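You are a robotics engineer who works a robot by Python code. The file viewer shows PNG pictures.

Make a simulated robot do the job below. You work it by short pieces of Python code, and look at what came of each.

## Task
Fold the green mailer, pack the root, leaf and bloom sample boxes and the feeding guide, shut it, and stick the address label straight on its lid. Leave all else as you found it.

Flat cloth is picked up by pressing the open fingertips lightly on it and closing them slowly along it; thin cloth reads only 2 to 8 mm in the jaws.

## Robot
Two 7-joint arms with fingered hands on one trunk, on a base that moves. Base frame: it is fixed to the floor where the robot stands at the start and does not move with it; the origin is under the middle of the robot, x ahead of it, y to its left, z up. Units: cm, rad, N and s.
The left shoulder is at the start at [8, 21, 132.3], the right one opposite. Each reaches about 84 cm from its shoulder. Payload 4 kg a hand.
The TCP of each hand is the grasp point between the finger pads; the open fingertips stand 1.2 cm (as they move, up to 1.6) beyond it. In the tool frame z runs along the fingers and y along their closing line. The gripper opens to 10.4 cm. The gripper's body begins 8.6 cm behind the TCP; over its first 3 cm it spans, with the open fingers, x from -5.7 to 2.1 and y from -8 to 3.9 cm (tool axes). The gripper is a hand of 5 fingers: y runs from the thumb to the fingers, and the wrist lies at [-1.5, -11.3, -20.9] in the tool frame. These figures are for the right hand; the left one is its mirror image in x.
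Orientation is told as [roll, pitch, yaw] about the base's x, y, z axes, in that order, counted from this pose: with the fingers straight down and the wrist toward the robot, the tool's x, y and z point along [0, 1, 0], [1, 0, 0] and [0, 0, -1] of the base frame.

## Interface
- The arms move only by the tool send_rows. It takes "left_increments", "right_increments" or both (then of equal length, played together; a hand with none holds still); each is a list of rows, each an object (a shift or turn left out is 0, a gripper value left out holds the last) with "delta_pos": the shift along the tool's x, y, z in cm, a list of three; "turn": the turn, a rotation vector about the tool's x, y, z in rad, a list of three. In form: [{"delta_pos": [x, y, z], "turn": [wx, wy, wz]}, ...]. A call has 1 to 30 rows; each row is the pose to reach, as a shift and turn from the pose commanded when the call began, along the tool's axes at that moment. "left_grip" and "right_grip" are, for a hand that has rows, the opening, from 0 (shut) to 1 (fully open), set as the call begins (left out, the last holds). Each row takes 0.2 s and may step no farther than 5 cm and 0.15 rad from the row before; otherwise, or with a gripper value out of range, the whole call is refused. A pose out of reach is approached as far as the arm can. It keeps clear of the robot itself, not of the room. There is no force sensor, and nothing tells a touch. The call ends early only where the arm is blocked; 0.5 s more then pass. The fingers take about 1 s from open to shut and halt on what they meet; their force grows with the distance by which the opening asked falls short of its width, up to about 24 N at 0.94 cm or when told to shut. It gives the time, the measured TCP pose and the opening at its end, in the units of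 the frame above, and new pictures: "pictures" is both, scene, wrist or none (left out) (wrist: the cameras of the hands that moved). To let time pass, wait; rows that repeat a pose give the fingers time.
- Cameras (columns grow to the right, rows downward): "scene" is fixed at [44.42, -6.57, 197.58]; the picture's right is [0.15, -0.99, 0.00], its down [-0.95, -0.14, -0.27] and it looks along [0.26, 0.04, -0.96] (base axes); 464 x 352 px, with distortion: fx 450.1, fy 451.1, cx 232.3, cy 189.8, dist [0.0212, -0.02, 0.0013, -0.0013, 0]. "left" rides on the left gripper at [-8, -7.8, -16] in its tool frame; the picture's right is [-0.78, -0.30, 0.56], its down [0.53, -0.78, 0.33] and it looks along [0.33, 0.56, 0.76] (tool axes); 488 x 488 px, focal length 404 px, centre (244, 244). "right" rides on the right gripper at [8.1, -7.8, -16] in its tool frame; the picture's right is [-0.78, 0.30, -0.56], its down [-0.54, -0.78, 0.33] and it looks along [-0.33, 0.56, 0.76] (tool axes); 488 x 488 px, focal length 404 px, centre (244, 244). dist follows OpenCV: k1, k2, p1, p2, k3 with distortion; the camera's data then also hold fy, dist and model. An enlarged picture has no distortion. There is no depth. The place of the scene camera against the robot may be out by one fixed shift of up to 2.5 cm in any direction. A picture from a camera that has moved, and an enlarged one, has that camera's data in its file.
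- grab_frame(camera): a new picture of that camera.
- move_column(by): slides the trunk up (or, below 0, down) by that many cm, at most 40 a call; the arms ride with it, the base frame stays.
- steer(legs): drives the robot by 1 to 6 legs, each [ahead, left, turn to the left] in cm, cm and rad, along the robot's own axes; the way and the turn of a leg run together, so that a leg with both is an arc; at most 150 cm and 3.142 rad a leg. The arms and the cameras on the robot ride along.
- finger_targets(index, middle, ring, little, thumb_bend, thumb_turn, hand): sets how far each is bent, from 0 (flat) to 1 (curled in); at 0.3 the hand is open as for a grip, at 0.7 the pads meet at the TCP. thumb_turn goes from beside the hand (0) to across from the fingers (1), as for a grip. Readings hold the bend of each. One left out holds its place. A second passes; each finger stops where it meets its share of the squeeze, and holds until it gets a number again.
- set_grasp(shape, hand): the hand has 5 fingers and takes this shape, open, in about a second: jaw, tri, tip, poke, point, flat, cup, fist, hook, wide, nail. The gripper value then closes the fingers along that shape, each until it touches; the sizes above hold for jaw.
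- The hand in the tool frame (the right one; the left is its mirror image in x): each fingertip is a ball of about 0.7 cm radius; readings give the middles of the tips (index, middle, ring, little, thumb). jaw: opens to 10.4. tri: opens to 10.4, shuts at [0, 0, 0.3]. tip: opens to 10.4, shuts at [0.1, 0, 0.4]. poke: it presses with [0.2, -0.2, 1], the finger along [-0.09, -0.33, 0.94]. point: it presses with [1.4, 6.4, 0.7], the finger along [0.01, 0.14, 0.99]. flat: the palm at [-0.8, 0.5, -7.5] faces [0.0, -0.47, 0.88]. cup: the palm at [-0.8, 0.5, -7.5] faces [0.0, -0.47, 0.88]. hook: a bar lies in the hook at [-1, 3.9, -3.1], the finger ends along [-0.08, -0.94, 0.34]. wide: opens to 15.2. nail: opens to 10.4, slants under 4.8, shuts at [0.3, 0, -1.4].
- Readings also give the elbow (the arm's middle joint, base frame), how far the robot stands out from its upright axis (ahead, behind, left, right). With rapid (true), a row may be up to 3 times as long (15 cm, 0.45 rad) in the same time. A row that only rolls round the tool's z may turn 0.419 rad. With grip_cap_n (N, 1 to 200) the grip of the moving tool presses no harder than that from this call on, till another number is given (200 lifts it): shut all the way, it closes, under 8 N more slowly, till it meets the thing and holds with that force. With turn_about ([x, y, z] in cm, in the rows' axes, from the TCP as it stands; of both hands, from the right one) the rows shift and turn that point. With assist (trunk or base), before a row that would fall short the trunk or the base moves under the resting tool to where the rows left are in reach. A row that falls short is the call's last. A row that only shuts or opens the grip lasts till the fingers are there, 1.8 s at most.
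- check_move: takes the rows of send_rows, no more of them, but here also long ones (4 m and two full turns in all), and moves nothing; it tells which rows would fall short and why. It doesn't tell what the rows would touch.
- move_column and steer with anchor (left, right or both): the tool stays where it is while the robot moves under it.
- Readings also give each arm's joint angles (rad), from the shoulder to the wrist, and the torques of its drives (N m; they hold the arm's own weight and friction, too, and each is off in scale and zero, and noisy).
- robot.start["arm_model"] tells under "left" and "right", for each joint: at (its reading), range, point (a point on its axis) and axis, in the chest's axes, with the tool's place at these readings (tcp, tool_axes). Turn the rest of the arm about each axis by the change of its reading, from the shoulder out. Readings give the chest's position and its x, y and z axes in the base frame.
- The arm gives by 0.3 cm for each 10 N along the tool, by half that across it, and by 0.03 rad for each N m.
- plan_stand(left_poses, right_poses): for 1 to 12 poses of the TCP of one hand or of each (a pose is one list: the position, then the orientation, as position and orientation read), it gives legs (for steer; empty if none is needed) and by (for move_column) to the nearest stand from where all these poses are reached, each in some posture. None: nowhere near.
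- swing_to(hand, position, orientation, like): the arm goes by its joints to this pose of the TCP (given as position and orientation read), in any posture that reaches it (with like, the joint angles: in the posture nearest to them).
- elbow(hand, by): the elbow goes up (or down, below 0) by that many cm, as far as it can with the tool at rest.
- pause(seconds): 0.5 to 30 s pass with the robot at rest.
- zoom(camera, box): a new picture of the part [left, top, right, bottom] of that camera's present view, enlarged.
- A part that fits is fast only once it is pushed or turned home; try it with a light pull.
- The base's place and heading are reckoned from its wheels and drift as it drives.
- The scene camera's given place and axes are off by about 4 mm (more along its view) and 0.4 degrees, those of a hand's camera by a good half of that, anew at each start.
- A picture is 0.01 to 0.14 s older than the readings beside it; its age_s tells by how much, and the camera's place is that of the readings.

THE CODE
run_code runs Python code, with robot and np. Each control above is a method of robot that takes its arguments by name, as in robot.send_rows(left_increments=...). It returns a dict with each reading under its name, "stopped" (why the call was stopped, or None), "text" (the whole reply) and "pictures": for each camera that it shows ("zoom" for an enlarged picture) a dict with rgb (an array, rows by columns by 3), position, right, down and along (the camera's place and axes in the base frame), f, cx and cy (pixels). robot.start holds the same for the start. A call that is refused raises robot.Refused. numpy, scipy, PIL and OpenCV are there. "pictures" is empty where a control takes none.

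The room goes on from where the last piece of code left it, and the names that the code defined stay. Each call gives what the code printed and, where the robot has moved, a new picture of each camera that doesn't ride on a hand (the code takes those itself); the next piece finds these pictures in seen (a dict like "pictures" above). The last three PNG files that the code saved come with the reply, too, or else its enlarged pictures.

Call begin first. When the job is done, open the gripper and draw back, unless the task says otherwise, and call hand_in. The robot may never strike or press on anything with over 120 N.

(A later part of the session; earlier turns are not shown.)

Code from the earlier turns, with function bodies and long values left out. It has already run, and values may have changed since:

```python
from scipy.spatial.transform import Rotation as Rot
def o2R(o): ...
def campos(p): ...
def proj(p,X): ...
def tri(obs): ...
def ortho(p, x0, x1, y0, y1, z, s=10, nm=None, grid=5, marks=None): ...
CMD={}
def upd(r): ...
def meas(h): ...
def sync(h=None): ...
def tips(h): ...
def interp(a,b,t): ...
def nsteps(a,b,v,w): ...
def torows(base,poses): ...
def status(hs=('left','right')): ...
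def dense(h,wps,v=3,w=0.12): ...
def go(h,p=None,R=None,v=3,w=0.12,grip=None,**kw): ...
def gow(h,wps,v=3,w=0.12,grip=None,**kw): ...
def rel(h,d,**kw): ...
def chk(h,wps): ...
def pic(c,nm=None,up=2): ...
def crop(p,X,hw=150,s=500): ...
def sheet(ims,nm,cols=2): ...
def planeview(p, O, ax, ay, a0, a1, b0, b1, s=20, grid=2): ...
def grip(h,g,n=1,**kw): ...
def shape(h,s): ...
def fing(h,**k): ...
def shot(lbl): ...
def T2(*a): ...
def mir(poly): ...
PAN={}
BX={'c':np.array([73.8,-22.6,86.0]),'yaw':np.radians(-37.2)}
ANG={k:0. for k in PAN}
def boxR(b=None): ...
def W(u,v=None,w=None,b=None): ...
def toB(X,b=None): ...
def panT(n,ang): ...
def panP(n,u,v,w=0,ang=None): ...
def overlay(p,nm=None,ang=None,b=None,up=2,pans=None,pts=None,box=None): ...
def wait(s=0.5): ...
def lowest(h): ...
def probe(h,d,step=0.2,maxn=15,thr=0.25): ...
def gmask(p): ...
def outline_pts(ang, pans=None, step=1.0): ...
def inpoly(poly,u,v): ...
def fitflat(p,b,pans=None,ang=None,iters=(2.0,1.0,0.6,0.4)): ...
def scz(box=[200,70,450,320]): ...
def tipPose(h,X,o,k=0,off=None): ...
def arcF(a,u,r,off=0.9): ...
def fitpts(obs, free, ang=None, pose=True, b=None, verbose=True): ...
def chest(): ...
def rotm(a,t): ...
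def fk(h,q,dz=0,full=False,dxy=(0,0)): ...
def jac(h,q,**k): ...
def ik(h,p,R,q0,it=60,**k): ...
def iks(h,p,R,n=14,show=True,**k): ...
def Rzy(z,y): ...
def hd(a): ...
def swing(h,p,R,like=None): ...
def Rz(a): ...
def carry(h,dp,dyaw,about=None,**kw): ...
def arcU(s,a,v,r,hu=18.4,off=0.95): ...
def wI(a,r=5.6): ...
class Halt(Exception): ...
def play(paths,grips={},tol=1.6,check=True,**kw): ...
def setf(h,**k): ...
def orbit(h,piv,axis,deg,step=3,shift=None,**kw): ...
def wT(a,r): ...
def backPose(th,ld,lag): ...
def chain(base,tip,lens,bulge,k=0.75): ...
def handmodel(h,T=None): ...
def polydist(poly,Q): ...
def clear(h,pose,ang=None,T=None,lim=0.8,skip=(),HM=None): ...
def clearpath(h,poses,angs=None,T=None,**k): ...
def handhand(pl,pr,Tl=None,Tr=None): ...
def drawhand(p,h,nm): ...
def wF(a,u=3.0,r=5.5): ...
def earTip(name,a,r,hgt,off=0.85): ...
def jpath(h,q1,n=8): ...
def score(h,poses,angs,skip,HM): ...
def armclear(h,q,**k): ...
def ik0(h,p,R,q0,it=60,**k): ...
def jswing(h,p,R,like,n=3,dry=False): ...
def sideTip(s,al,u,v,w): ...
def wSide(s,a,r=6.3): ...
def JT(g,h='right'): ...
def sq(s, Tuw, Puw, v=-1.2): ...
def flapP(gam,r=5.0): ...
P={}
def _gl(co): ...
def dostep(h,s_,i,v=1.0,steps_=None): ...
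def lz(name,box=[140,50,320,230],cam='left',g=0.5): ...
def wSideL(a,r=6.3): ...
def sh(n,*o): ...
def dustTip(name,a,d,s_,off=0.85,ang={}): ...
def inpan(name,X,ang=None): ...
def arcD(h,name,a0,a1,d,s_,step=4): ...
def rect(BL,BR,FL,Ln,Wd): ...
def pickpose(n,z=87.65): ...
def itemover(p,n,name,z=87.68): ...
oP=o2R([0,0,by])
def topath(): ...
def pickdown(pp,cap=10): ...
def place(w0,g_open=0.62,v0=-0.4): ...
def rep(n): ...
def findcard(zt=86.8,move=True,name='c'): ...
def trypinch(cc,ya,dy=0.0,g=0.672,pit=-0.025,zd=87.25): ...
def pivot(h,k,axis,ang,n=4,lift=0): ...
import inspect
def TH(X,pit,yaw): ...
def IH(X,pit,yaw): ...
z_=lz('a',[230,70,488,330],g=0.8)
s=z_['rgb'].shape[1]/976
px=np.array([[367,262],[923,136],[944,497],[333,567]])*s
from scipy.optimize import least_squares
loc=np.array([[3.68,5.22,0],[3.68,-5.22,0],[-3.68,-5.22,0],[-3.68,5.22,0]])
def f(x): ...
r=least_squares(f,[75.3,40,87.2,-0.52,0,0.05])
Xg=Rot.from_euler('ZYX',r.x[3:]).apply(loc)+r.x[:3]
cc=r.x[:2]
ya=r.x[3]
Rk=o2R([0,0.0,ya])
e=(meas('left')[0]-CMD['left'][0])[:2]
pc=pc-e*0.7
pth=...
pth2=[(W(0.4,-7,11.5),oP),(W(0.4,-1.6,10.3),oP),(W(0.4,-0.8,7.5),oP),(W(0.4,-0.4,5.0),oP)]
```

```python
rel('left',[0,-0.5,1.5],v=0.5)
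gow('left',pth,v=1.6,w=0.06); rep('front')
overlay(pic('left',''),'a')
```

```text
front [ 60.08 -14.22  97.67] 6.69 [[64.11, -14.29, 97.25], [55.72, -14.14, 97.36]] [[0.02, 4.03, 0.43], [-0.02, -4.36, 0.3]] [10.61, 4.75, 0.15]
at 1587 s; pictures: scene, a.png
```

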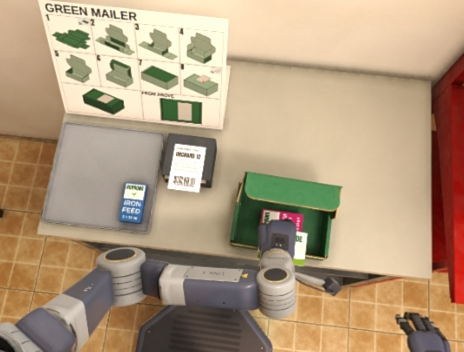

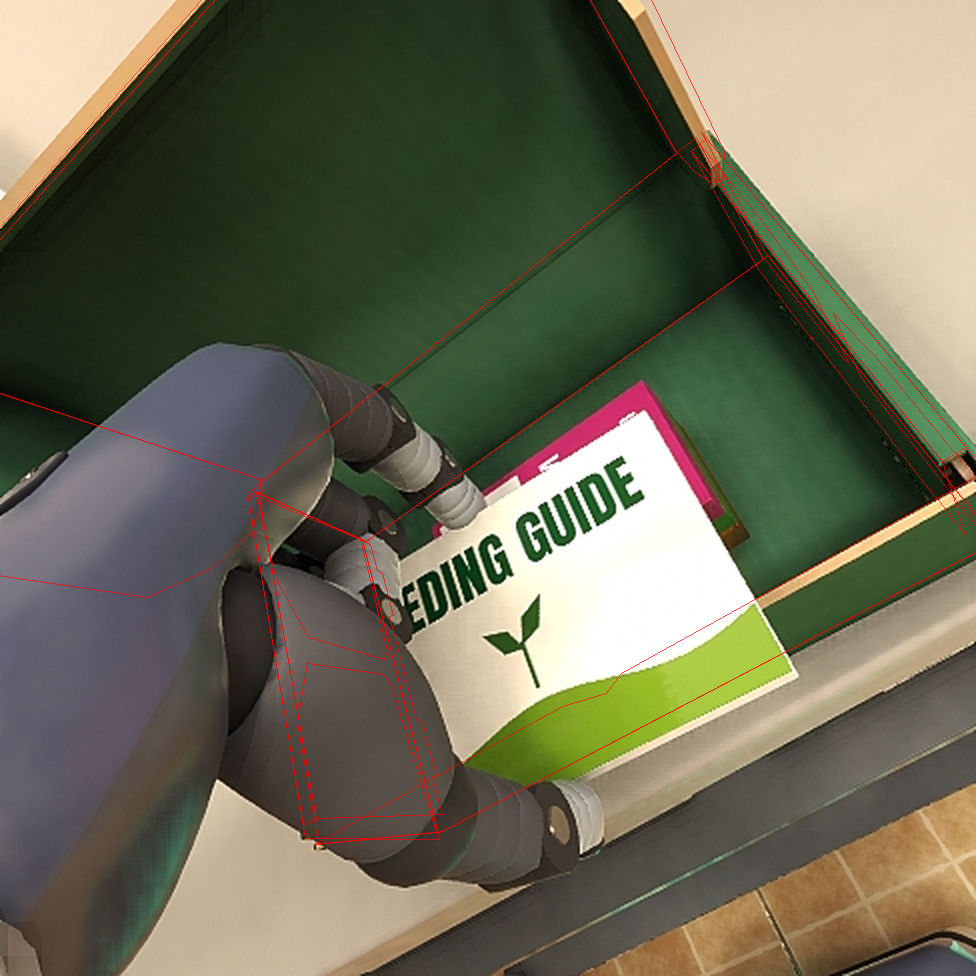

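```python
gow('left',[(W(0.3,-1.6,10.3),oP),(W(0.3,-0.6,7.5),oP),(W(0.3,-0.2,5.9),oP)],v=1.0); wait(0.5); rep('above'); print(toB(meas('left')[0])); lz('a',[180,180,420,420],g=0.7)
go('left',W(0.3,-0.2,5.2),oP,v=0.3); wait(0.5); rep('on'); print(toB(meas('left')[0])); lz('b',[180,180,420,420],g=0.7)
```

```text
above [ 66.69 -14.44  92.05] 6.67 [[70.72, -14.52, 91.63], [62.33, -14.36, 91.74]] [[0.02, 4.03, 0.43], [-0.02, -4.36, 0.3]] [11.71, 5.09, 0.25]
[ 0.41 -0.25  5.9 ]
on [ 66.72 -14.22  91.31] 6.83 [[70.75, -14.3, 90.89], [62.42, -14.02, 90.95]] [[0.02, 4.03, 0.43], [0.1, -4.3, 0.35]] [11.46, 5.04, 0.27]
[ 0.19 -0.23  5.16]
at 1595 s; pictures: scene, a.png, b.png
```

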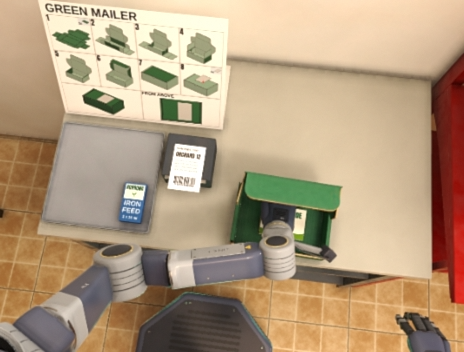

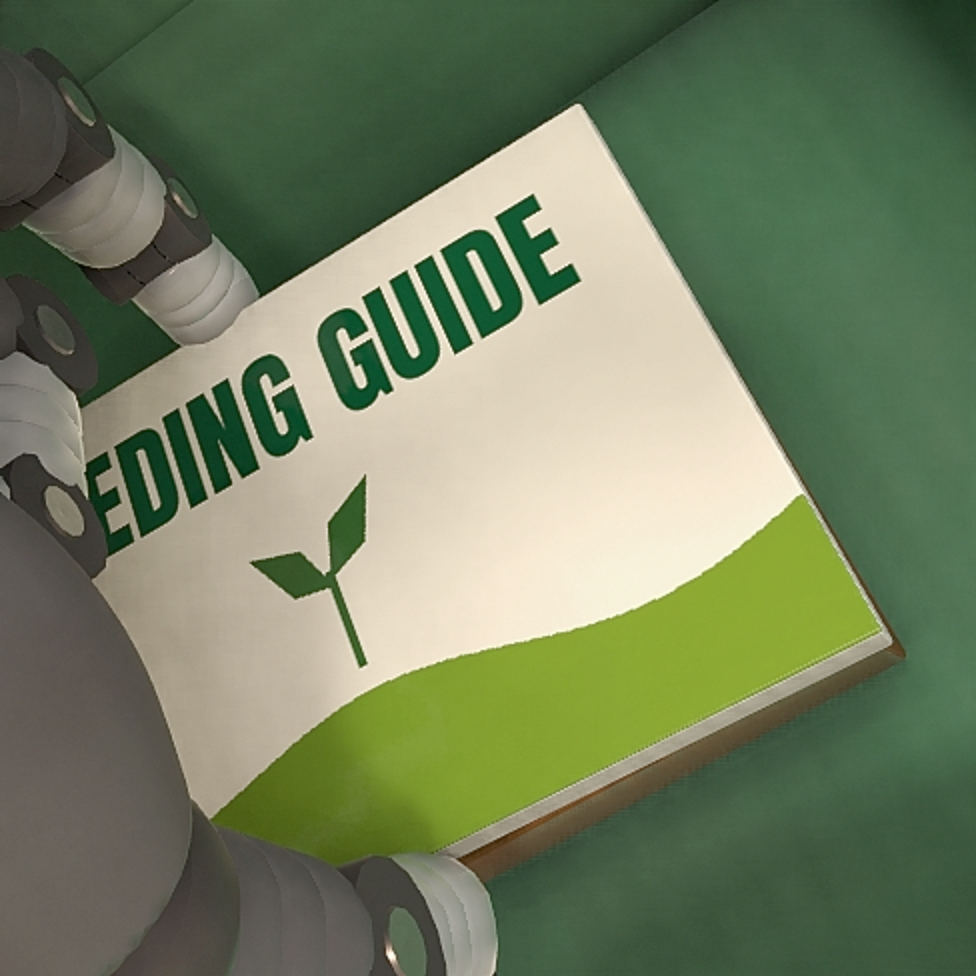

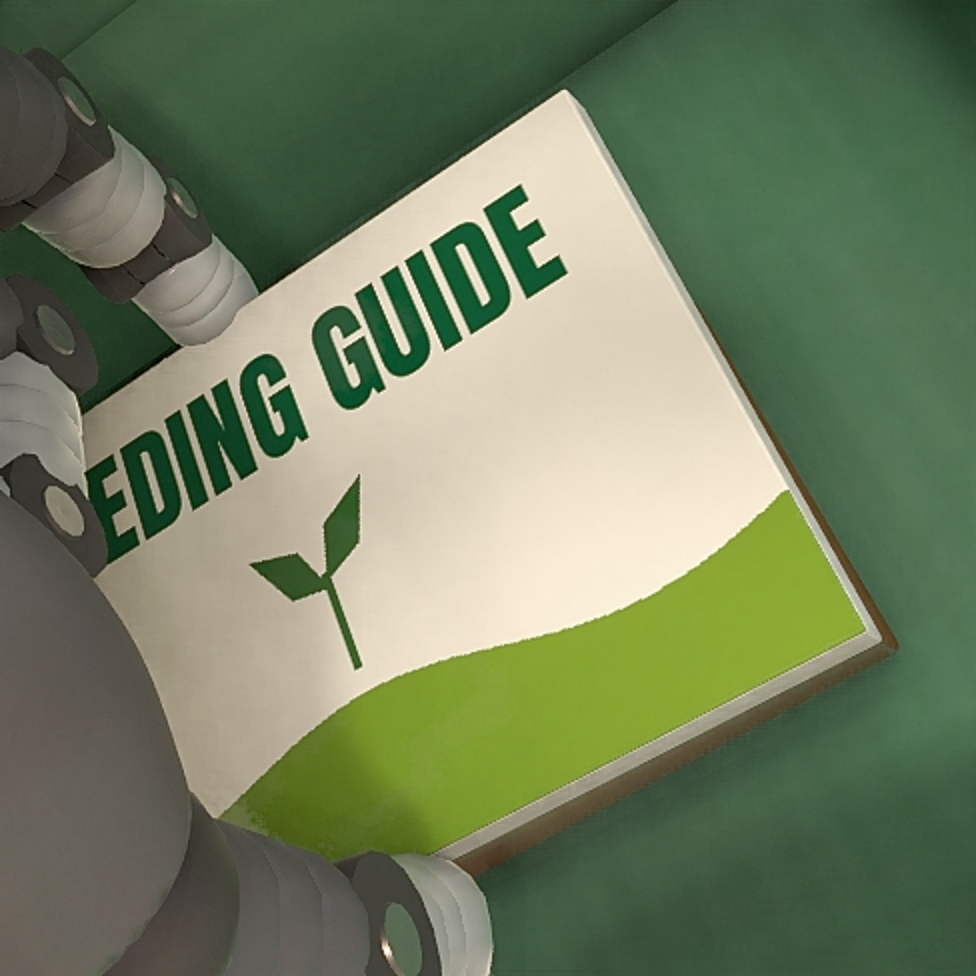

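```python
go('left',W(0.3,-0.2,5.08),oP,v=0.3)
grip('left',0.77); wait(0.5); rep('open')
go('left',W(0.3,-0.3,7.0),oP,v=0.7); grip('left',0.6)
gow('left',[(W(0.4,-1.6,10.3),oP),(W(-0.4,-9,12),oP)],v=1.5); wait(0.5)
overlay(pic('left',''),'a')
print(PAN); print(ANG,BX)
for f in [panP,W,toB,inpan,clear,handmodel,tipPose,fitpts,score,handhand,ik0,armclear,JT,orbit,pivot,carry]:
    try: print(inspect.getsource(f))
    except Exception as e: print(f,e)
```

```text
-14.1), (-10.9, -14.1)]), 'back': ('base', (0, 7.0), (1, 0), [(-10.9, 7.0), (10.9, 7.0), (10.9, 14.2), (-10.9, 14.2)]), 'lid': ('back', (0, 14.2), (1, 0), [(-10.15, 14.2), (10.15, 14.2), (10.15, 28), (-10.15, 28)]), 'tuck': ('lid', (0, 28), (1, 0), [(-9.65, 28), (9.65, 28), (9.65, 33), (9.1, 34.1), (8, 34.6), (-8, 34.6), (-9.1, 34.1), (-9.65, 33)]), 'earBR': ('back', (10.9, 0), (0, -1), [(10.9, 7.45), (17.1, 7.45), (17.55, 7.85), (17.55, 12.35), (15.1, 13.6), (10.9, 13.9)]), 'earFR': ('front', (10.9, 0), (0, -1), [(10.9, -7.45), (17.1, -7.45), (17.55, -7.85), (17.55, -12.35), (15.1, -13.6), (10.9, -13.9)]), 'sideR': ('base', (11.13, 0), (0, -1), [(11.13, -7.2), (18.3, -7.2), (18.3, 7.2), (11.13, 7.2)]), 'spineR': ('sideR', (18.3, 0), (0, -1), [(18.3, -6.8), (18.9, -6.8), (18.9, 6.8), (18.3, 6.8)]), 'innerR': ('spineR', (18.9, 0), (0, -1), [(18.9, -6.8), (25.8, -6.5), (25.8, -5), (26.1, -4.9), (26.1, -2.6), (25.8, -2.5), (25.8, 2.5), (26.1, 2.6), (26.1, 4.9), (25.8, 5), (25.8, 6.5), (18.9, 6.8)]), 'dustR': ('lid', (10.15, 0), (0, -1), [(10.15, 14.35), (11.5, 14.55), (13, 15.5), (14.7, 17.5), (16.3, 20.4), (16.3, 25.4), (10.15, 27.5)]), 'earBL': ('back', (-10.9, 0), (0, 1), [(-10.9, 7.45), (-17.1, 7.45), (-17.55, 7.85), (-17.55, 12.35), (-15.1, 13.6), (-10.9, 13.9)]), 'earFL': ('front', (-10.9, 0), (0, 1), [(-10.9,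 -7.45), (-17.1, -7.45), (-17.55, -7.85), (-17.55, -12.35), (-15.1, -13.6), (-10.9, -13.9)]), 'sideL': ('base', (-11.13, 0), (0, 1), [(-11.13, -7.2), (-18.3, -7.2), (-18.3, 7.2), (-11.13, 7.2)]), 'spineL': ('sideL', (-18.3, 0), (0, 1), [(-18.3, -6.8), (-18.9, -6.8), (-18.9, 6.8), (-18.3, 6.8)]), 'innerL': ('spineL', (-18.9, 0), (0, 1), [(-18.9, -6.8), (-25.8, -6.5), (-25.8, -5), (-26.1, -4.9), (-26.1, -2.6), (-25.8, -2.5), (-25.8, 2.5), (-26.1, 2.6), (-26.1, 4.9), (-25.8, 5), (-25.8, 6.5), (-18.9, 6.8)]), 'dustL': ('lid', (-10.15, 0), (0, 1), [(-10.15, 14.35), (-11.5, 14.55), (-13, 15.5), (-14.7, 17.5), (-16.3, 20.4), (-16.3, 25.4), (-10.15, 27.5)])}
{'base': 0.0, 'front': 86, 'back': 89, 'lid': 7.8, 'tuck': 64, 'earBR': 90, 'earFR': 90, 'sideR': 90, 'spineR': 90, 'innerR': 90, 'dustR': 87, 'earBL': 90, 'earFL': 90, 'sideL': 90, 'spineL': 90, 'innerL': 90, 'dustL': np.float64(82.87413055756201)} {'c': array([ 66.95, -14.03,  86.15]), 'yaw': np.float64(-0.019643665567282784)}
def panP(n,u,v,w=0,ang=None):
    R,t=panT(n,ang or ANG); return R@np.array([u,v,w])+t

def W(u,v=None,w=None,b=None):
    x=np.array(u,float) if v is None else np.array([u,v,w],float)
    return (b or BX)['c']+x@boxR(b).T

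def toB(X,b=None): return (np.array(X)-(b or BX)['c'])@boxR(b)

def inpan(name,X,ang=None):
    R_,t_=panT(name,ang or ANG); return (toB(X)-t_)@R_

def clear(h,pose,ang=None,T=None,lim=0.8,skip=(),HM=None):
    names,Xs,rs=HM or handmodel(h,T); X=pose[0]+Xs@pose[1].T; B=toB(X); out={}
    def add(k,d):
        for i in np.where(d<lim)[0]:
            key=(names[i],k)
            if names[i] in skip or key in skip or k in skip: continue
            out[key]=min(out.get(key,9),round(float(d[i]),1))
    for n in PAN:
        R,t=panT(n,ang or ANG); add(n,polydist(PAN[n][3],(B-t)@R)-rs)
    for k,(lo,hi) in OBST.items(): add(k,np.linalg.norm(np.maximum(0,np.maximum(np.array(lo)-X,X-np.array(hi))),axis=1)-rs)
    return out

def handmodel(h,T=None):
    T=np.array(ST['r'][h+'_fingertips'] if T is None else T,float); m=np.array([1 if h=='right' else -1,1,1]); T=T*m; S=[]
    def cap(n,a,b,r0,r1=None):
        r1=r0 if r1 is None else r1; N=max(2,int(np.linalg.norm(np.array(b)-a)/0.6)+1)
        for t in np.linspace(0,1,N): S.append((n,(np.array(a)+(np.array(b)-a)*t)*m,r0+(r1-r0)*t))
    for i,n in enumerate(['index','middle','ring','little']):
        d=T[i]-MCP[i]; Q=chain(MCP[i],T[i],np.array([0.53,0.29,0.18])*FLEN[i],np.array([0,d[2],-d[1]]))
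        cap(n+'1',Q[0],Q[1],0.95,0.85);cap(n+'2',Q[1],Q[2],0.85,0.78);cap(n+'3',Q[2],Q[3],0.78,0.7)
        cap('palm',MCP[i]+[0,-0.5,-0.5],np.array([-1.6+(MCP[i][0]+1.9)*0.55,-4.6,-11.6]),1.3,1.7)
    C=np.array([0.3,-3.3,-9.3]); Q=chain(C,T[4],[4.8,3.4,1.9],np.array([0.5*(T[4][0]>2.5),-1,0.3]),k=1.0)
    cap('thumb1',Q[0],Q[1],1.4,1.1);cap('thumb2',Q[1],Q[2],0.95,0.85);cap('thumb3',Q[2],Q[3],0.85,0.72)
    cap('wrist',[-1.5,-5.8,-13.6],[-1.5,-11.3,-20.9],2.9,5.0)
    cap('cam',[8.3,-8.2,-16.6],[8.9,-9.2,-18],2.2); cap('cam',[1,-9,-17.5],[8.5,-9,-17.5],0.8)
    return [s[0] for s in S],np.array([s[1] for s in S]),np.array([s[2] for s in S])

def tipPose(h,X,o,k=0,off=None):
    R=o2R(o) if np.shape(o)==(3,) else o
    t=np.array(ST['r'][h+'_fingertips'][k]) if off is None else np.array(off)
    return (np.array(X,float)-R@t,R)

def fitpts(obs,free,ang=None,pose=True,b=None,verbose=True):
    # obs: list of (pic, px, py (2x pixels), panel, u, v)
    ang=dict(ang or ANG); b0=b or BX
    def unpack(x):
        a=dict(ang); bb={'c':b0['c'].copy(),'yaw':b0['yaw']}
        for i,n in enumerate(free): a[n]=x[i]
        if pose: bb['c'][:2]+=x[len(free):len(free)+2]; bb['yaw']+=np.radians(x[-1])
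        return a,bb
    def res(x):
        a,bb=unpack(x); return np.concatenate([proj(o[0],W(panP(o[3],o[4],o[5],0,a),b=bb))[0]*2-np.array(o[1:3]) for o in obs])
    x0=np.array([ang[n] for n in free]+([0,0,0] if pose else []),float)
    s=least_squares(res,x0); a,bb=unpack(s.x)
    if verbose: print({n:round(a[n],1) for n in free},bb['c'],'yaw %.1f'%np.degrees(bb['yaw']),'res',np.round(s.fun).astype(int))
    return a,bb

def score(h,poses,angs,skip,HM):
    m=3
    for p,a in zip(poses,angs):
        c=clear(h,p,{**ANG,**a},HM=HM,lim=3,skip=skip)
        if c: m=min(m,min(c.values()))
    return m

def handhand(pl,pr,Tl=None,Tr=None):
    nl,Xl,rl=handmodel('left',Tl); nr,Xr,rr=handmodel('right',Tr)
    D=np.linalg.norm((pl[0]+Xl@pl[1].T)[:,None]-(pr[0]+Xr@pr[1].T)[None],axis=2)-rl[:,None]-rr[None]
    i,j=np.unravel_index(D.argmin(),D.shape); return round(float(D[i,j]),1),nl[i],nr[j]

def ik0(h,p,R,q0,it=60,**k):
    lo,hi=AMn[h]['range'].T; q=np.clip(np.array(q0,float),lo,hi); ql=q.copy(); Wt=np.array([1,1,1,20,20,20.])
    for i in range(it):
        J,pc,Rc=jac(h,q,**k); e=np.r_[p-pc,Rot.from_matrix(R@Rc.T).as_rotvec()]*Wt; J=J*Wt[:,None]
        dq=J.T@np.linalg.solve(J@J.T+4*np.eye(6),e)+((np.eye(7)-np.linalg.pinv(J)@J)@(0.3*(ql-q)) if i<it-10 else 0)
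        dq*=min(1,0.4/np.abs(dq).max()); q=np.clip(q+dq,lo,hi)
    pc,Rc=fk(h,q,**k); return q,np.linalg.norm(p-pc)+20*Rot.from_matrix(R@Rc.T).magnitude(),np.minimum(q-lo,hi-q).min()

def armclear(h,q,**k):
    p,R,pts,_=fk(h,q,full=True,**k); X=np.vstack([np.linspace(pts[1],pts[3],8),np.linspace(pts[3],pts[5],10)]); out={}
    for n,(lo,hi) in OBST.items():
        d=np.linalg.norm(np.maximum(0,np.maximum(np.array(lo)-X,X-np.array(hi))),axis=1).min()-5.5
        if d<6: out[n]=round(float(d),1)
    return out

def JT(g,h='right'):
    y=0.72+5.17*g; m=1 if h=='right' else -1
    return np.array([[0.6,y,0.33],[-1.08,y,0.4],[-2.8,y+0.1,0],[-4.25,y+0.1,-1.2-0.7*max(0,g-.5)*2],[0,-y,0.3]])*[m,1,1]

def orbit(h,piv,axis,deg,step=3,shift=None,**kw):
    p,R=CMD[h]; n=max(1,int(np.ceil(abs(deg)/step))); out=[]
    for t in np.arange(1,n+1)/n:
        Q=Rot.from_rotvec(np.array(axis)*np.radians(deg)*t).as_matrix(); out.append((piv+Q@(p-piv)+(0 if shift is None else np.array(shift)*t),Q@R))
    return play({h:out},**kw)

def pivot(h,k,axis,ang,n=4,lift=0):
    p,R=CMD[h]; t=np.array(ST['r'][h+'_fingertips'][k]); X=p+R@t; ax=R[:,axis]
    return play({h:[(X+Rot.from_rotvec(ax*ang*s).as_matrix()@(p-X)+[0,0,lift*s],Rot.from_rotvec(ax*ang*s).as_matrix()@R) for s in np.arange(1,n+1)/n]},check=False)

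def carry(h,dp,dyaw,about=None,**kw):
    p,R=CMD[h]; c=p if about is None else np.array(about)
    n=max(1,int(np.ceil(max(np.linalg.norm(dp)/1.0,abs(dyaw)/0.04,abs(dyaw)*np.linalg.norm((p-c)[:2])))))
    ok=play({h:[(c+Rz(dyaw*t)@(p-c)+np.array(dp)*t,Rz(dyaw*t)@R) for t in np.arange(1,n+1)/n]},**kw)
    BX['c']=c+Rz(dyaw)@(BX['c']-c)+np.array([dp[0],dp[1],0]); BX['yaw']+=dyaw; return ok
at 1606 s; pictures: scene, a.png
```

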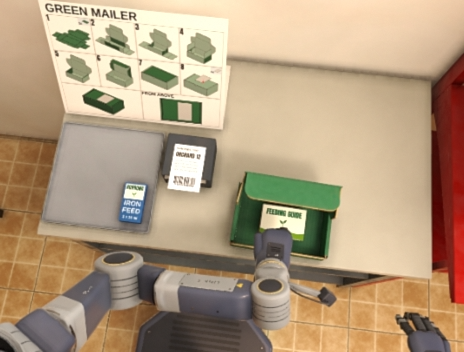

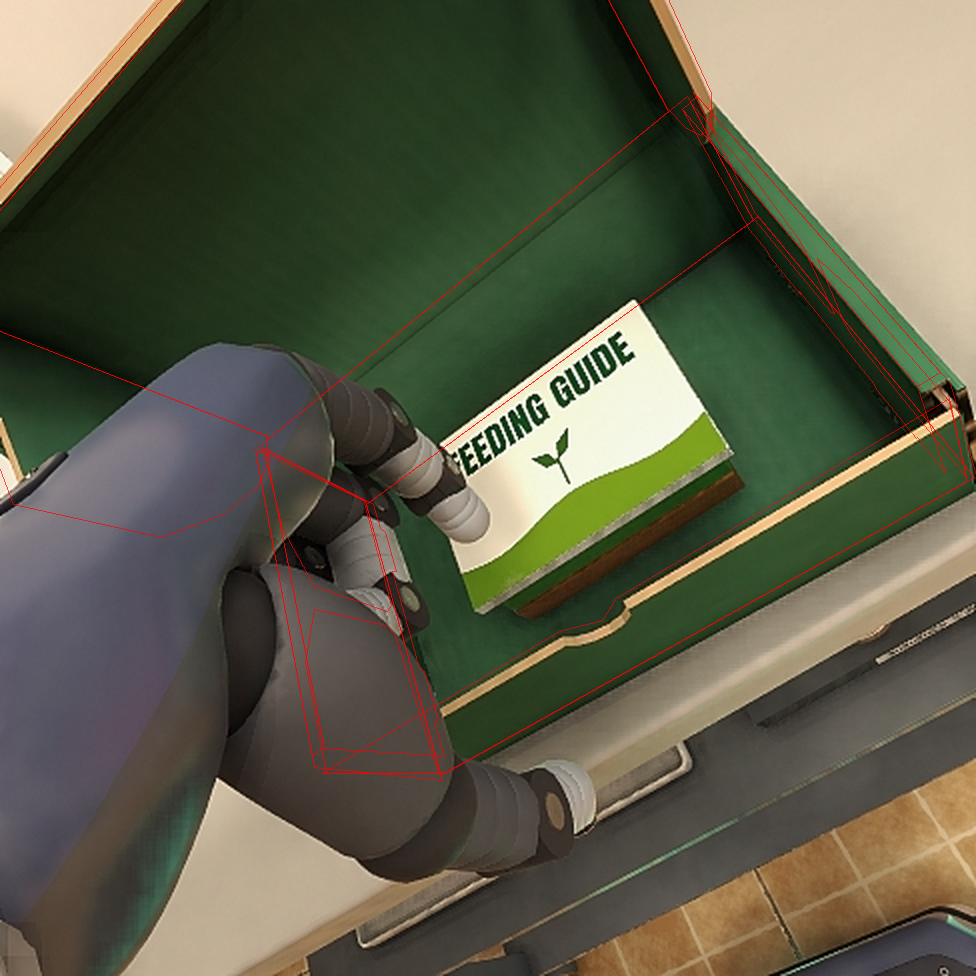

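```python
yb=BX['yaw']
def lidpose(L,a,pit,g,off=0.92,u=0.0):
    R=o2R([0,pit,BX['yaw']]); X=W(panP('lid',u,28-a,-off,{**ANG,'lid':L})); t=JT(g,'left')[0]*[0,1,1]
    return (X-R@t,R)
def thumbT(pose,g,L):
    # tuck angle pushed by the thumb and its distance from the crease
    X=pose[0]+pose[1]@JT(g,'left')[4]; q=inpan('lid',X,{**ANG,'lid':L}); s,n=q[1]-28,q[2]
    r=np.hypot(s,n); return round(np.degrees(np.arctan2(n,s)+np.arcsin(0.95/r)),1),round(np.sqrt(r*r-0.9),2),np.round(toB(X),2)
seq=[(8,1.3,0.15,1),(20,1.6,0.15,1),(35,2.2,0.1,1),(45,2.6,0.05,1),(55,3,0.05,1),(55,3,0.05,0.48),(55,3,-0.15,0.45),(55,3,-0.35,0.42),(55,3,-0.40,0.42),(62,3,-0.52,0.42),(68,3,-0.63,0.42),(68,3,-0.45,0.6),(80,3,-0.35,0.8),(91,3,-0.2,0.8)]
for s_ in seq:
    ps=lidpose(*s_); T_,d_,Xt=thumbT(ps,s_[3],s_[0]); Tm=max(64,T_) if d_<7 else 64
    if s_[0]>66 and s_[3]>0.5: Tm={68:100,80:94,91:90}[s_[0]]
    ang={**ANG,'lid':s_[0],'tuck':Tm}
    print(s_,np.round(ps[0],1),'thumb',T_,d_,Xt,'tip',np.round(panP('tuck',0,34.6,0,ang),2),clear('left',ps,ang,T=JT(s_[3],'left'),lim=0.7))
pre=[(W(0,-9,25),o2R([0,0.1,yb])),(lidpose(8,1.3,0.15,1,off=1.8)[0]+[0,0,5],lidpose(8,1.3,0.15,1)[1]),lidpose(8,1.3,0.15,1,off=1.8)]
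print(chk('left',pre+[lidpose(*s_) for s_ in seq]))
```

```text
(8, 1.3, 0.15, 1) [ 67.7 -14.  107.1] thumb 84.8 10.55 [ 0.   -5.13 21.51] tip [ 0.   -0.8  23.04] {('index2', 'lid'): -0.1, ('index3', 'lid'): -0.1, ('middle3', 'lid'): 0.0, ('ring3', 'lid'): 0.2, ('index2', 'tuck'): -0.1, ('index3', 'tuck'): -0.1, ('ring3', 'tuck'): 0.6}
(20, 1.6, 0.15, 1) [ 65.2 -14.  106.4] thumb 73.1 10.22 [-0.   -7.62 20.82] tip [ 0.   -3.92 21.05] {('index2', 'lid'): 0.2, ('index3', 'lid'): 0.1, ('middle3', 'lid'): 0.0, ('ring3', 'lid'): 0.3, ('index2', 'tuck'): 0.2, ('index3', 'tuck'): 0.2}
(35, 2.2, 0.1, 1) [ 62.5 -13.9 104.4] thumb 62.2 9.68 [ -0.   -10.32  18.54] tip [ 0.   -7.13 17.72] {('index2', 'lid'): 0.5, ('index3', 'lid'): 0.1, ('middle3', 'lid'): 0.0, ('ring3', 'lid'): 0.3}
(45, 2.6, 0.05, 1) [ 61.1 -13.9 102.7] thumb 55.6 9.27 [  0.   -11.76  16.51] tip [ 0.   -8.74 15.09] {('index2', 'lid'): 0.7, ('index3', 'lid'): 0.1, ('middle3', 'lid'): 0.0, ('ring3', 'lid'): 0.4}
(55, 3, 0.05, 1) [ 60.  -13.9 101.1] thumb 44.8 8.75 [ -0.   -12.83  14.91] tip [ 0.   -9.87 12.21] {('index3', 'lid'): 0.1, ('middle3', 'lid'): 0.0, ('ring3', 'lid'): 0.4}
(55, 3, 0.05, 0.48) [ 62.7 -14.  100.9] thumb 62.8 3.36 [-0.   -7.46 14.64] tip [ 0.   -9.87 12.21] {('index3', 'lid'): 0.1, ('middle3', 'lid'): 0.0, ('ring3', 'lid'): 0.4, ('thumb3', 'tuck'): 0.1}
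(55, 3, -0.15, 0.45) [ 62.8 -14.  100.3] thumb 83.1 3.48 [ 0.   -7.1  13.41] tip [ 0.   -8.53 10.48] {('index3', 'lid'): 0.1, ('middle3', 'lid'): 0.0, ('ring3', 'lid'): 0.4, ('thumb3', 'tuck'): 0.1}
(55, 3, -0.35, 0.42) [ 63.1 -14.   99.8] thumb 100.4 3.75 [-0.   -6.51 12.34] tip [ 0.   -6.89  9.36] {('index3', 'lid'): 0.1, ('middle3', 'lid'): 0.0, ('ring3', 'lid'): 0.3, ('thumb3', 'tuck'): 0.1}
(55, 3, -0.4, 0.42) [ 63.1 -14.   99.6] thumb 103.5 3.9 [ 0.   -6.41 12.07] tip [ 0.   -6.56  9.21] {('index3', 'lid'): 0.1, ('middle3', 'lid'): 0.0, ('ring3', 'lid'): 0.3, ('thumb3', 'tuck'): 0.1}
(62, 3, -0.52, 0.42) [ 62.4 -13.9  98.2] thumb 103.4 3.9 [ 0.   -6.91 10.39] tip [ 0.   -6.72  7.53] {('index3', 'lid'): 0.1, ('middle3', 'lid'): 0.0, ('ring3', 'lid'): 0.3, ('thumb3', 'tuck'): 0.1}
(68, 3, -0.63, 0.42) [ 62.  -13.9  97. ] thumb 103.7 3.91 [ 0.   -7.15  8.88] tip [ 0.   -6.64  6.08] {('index3', 'lid'): 0.1, ('middle3', 'lid'): 0.0, ('ring3', 'lid'): 0.3, ('thumb3', 'tuck'): 0.1}
(68, 3, -0.45, 0.6) [ 60.9 -13.9  97.1] thumb 77.3 5.15 [-0.   -9.35  8.97] tip [ 0.   -7.06  6.16] {('index3', 'lid'): 0.1, ('middle3', 'lid'): 0.0, ('ring3', 'lid'): 0.4}
(80, 3, -0.35, 0.8) [ 59.  -13.9  95. ] thumb 45.4 6.64 [ -0.   -12.43   6.86] tip [ 0.   -7.23  3.28] {('index3', 'lid'): 0.1, ('middle3', 'lid'): 0.0, ('ring3', 'lid'): 0.4}
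(91, 3, -0.2, 0.8) [ 58.5 -13.9  93.6] thumb 16.8 6.53 [ -0.   -13.2    6.22] tip [ 0.   -6.67  0.6 ] {('index3', 'lid'): 0.1, ('middle3', 'lid'): -0.0, ('ring3', 'lid'): 0.4}
every row is in reach
left fingertips at the last pose, as now bent (base frame): [[62.2, -13.9, 94.0], [57.2, -12.9, 98.1], [56.7, -11.3, 98.8], [56.5, -10.1, 99.4], [54.7, -13.8, 92.5]]
at 1608 s; pictures: scene
```

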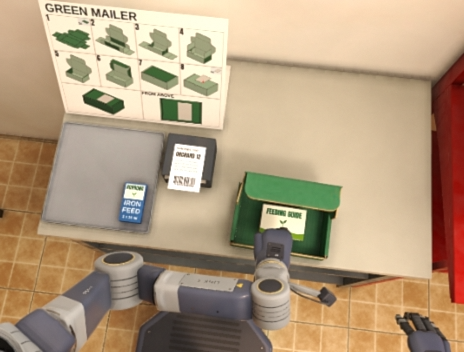

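```python
go('left',W(0,-12.5,14),oP,v=2); shape('left','jaw'); grip('left',1.0,grip_cap_n=10)
R1=o2R([0,0.15,yb]); p1=lidpose(8,1.3,0.15,1,off=2.0)[0]
pre=[(W(0,-12.5,26.5),o2R([0,0.05,yb])),(np.r_[p1[:2],W(0,0,27)[2]],R1),(p1,R1)]
clearpath('left',dense('left',pre,1),lim=1.5)
gow('left',pre,v=2); wait(0.5); status(['left']); overlay(pic('left',''),'a')
```

```text
left clear: index3-lid 1.0@33, middle3-lid 1.1@33, index3-tuck 1.1@33, index2-lid 1.1@33, index2-tuck 1.1@33, ring3-lid 1.2@33, middle3-tuck 1.3@32, ring3-tuck 1.3@32
left p [ 68.94 -14.04 107.16] o [ 0.    0.15 -0.02] err [ 0.18  0.03 -0.05] ang 0.004 gap 9.83 q [-1.19  0.89  0.49  1.27 -0.72 -1.64  0.55]
at 1619 s; pictures: scene, a.png
```

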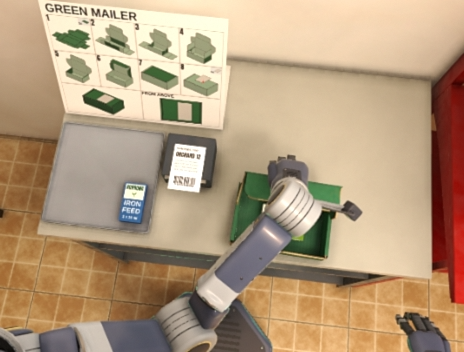

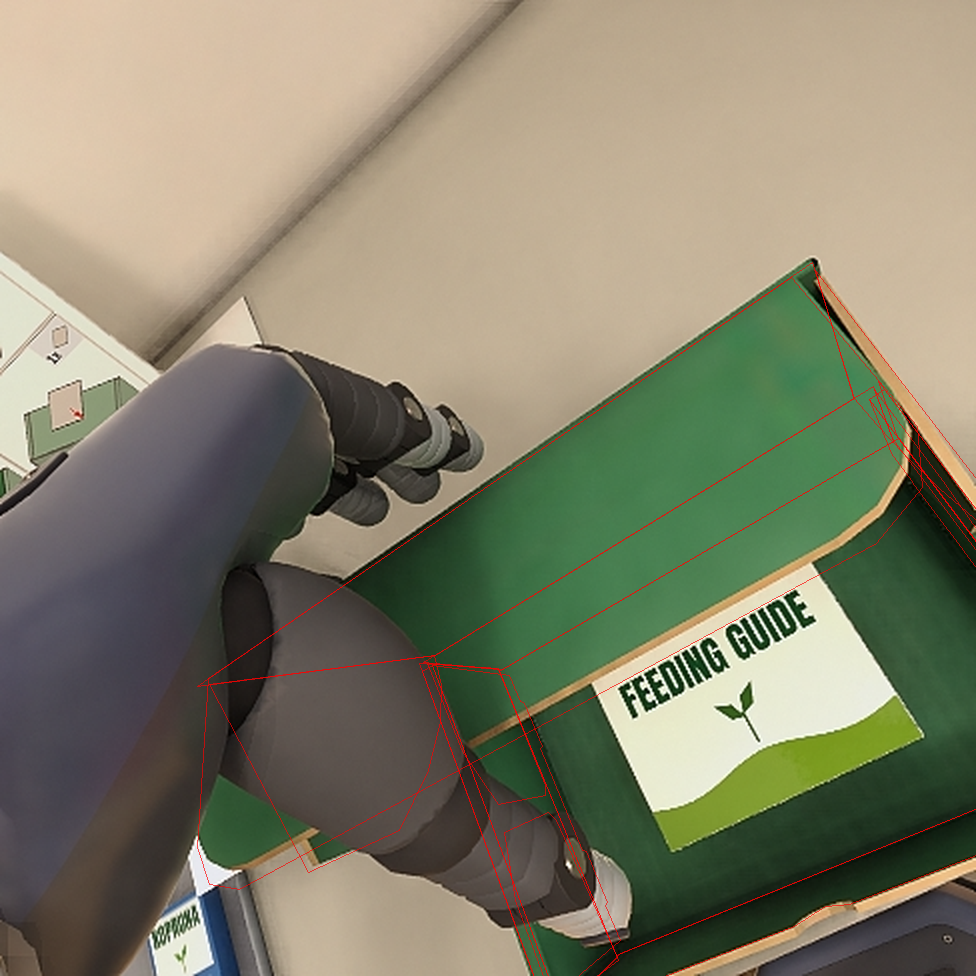

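```python
gow('left',[lidpose(8,1.3,0.15,1),lidpose(14,1.45,0.15,1),lidpose(20,1.6,0.15,1),lidpose(27,1.9,0.12,1),lidpose(35,2.2,0.1,1)],v=0.6); wait(0.5); status(['left'])
a_={**ANG,'lid':35}
overlay(pic('left',''),'a',ang=a_); overlay(scz([190,140,380,290]),'z',ang=a_)
```

```text
left p [ 62.57 -13.89 104.43] o [ 0.    0.1  -0.01] err [0.04 0.06 0.03] ang 0.007 gap 9.56 q [-1.37  0.71  0.49  1.45 -0.73 -1.66  0.67]
at 1625 s; pictures: scene, a.png, z.png
```

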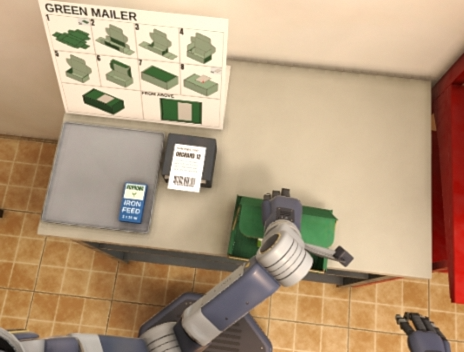

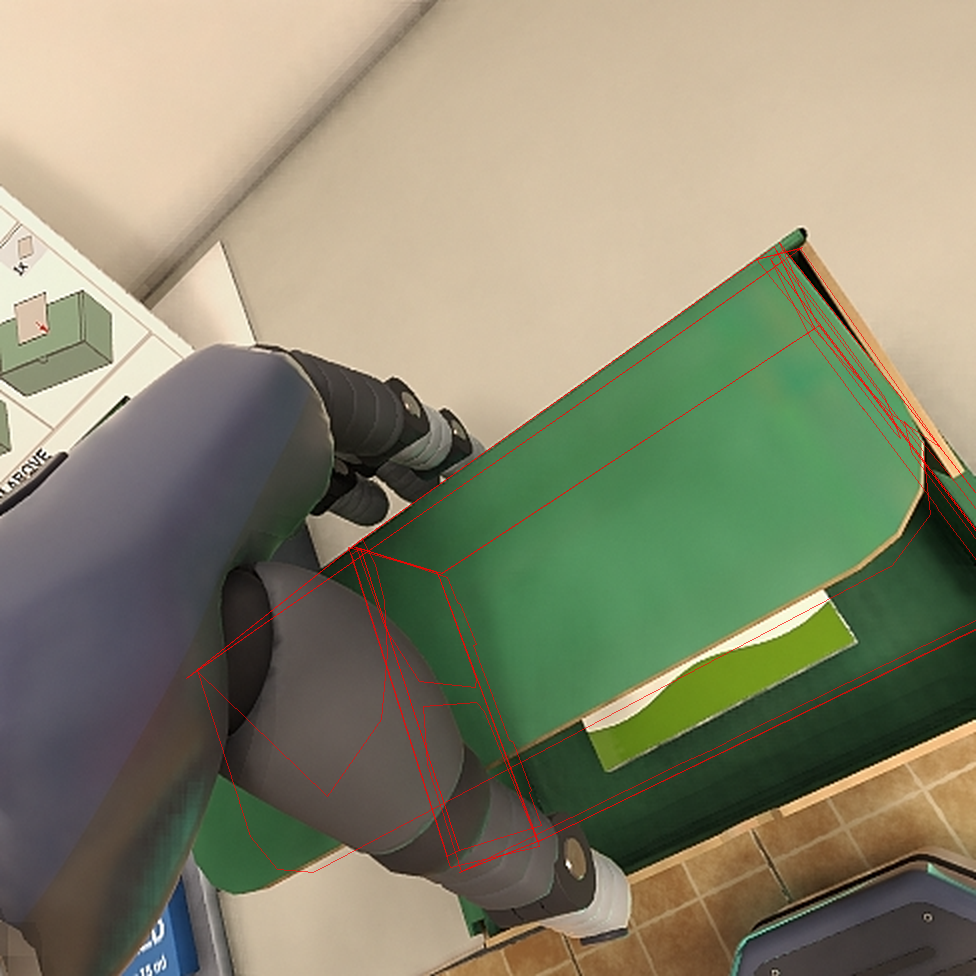

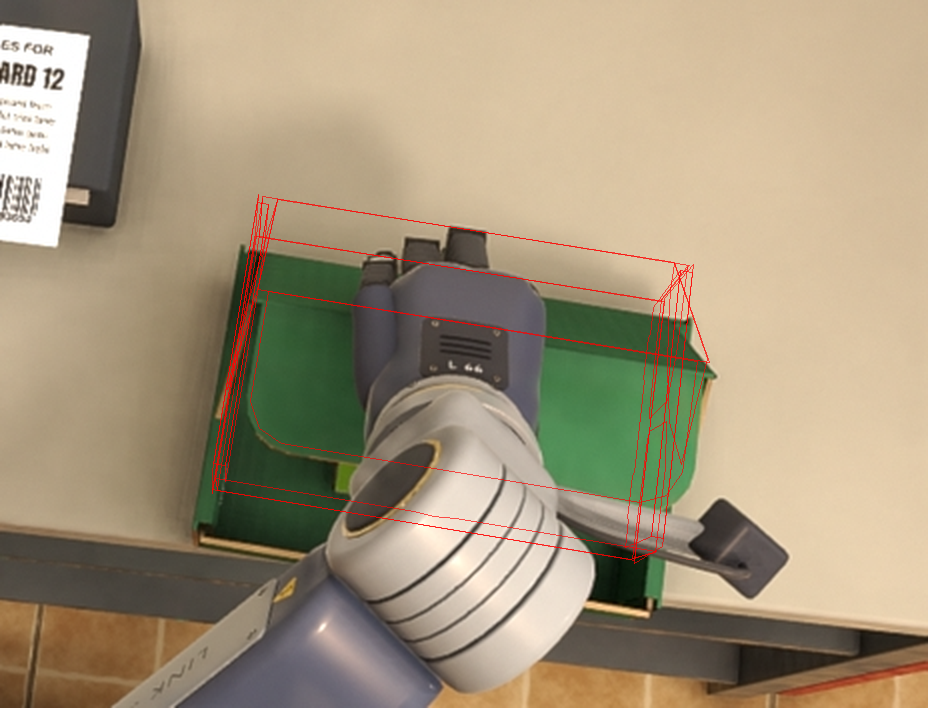

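```python
zs=P['zoom']; pl=P['left']
obs=[(zs,198,530,'sideL',-18.3,-7.2),(zs,242,247,'sideL',-18.3,7.2),(zs,662,604,'sideR',18.3,-7.2),(zs,716,376,'lid',10.15,28),(pl,805,232,'lid',10.15,28),(pl,470,930,'sideL',-18.3,-7.2)]
a_,b_=fitpts(obs,['lid'],ang={**ANG,'lid':27})
overlay(zs,'z',ang=a_,b=b_)
lz('a',[215,185,285,255],cam='scene',g=0.6); lz('b',[368,100,488,280],g=0.6)
```

```text
{'lid': np.float64(24.8)} [ 64.32 -14.01  86.15] yaw -1.4 res [ 5 -7 10 -4 -6 -3 -1 -7  1  3  4 10]
at 1628 s; pictures: z.png, a.png, b.png
```

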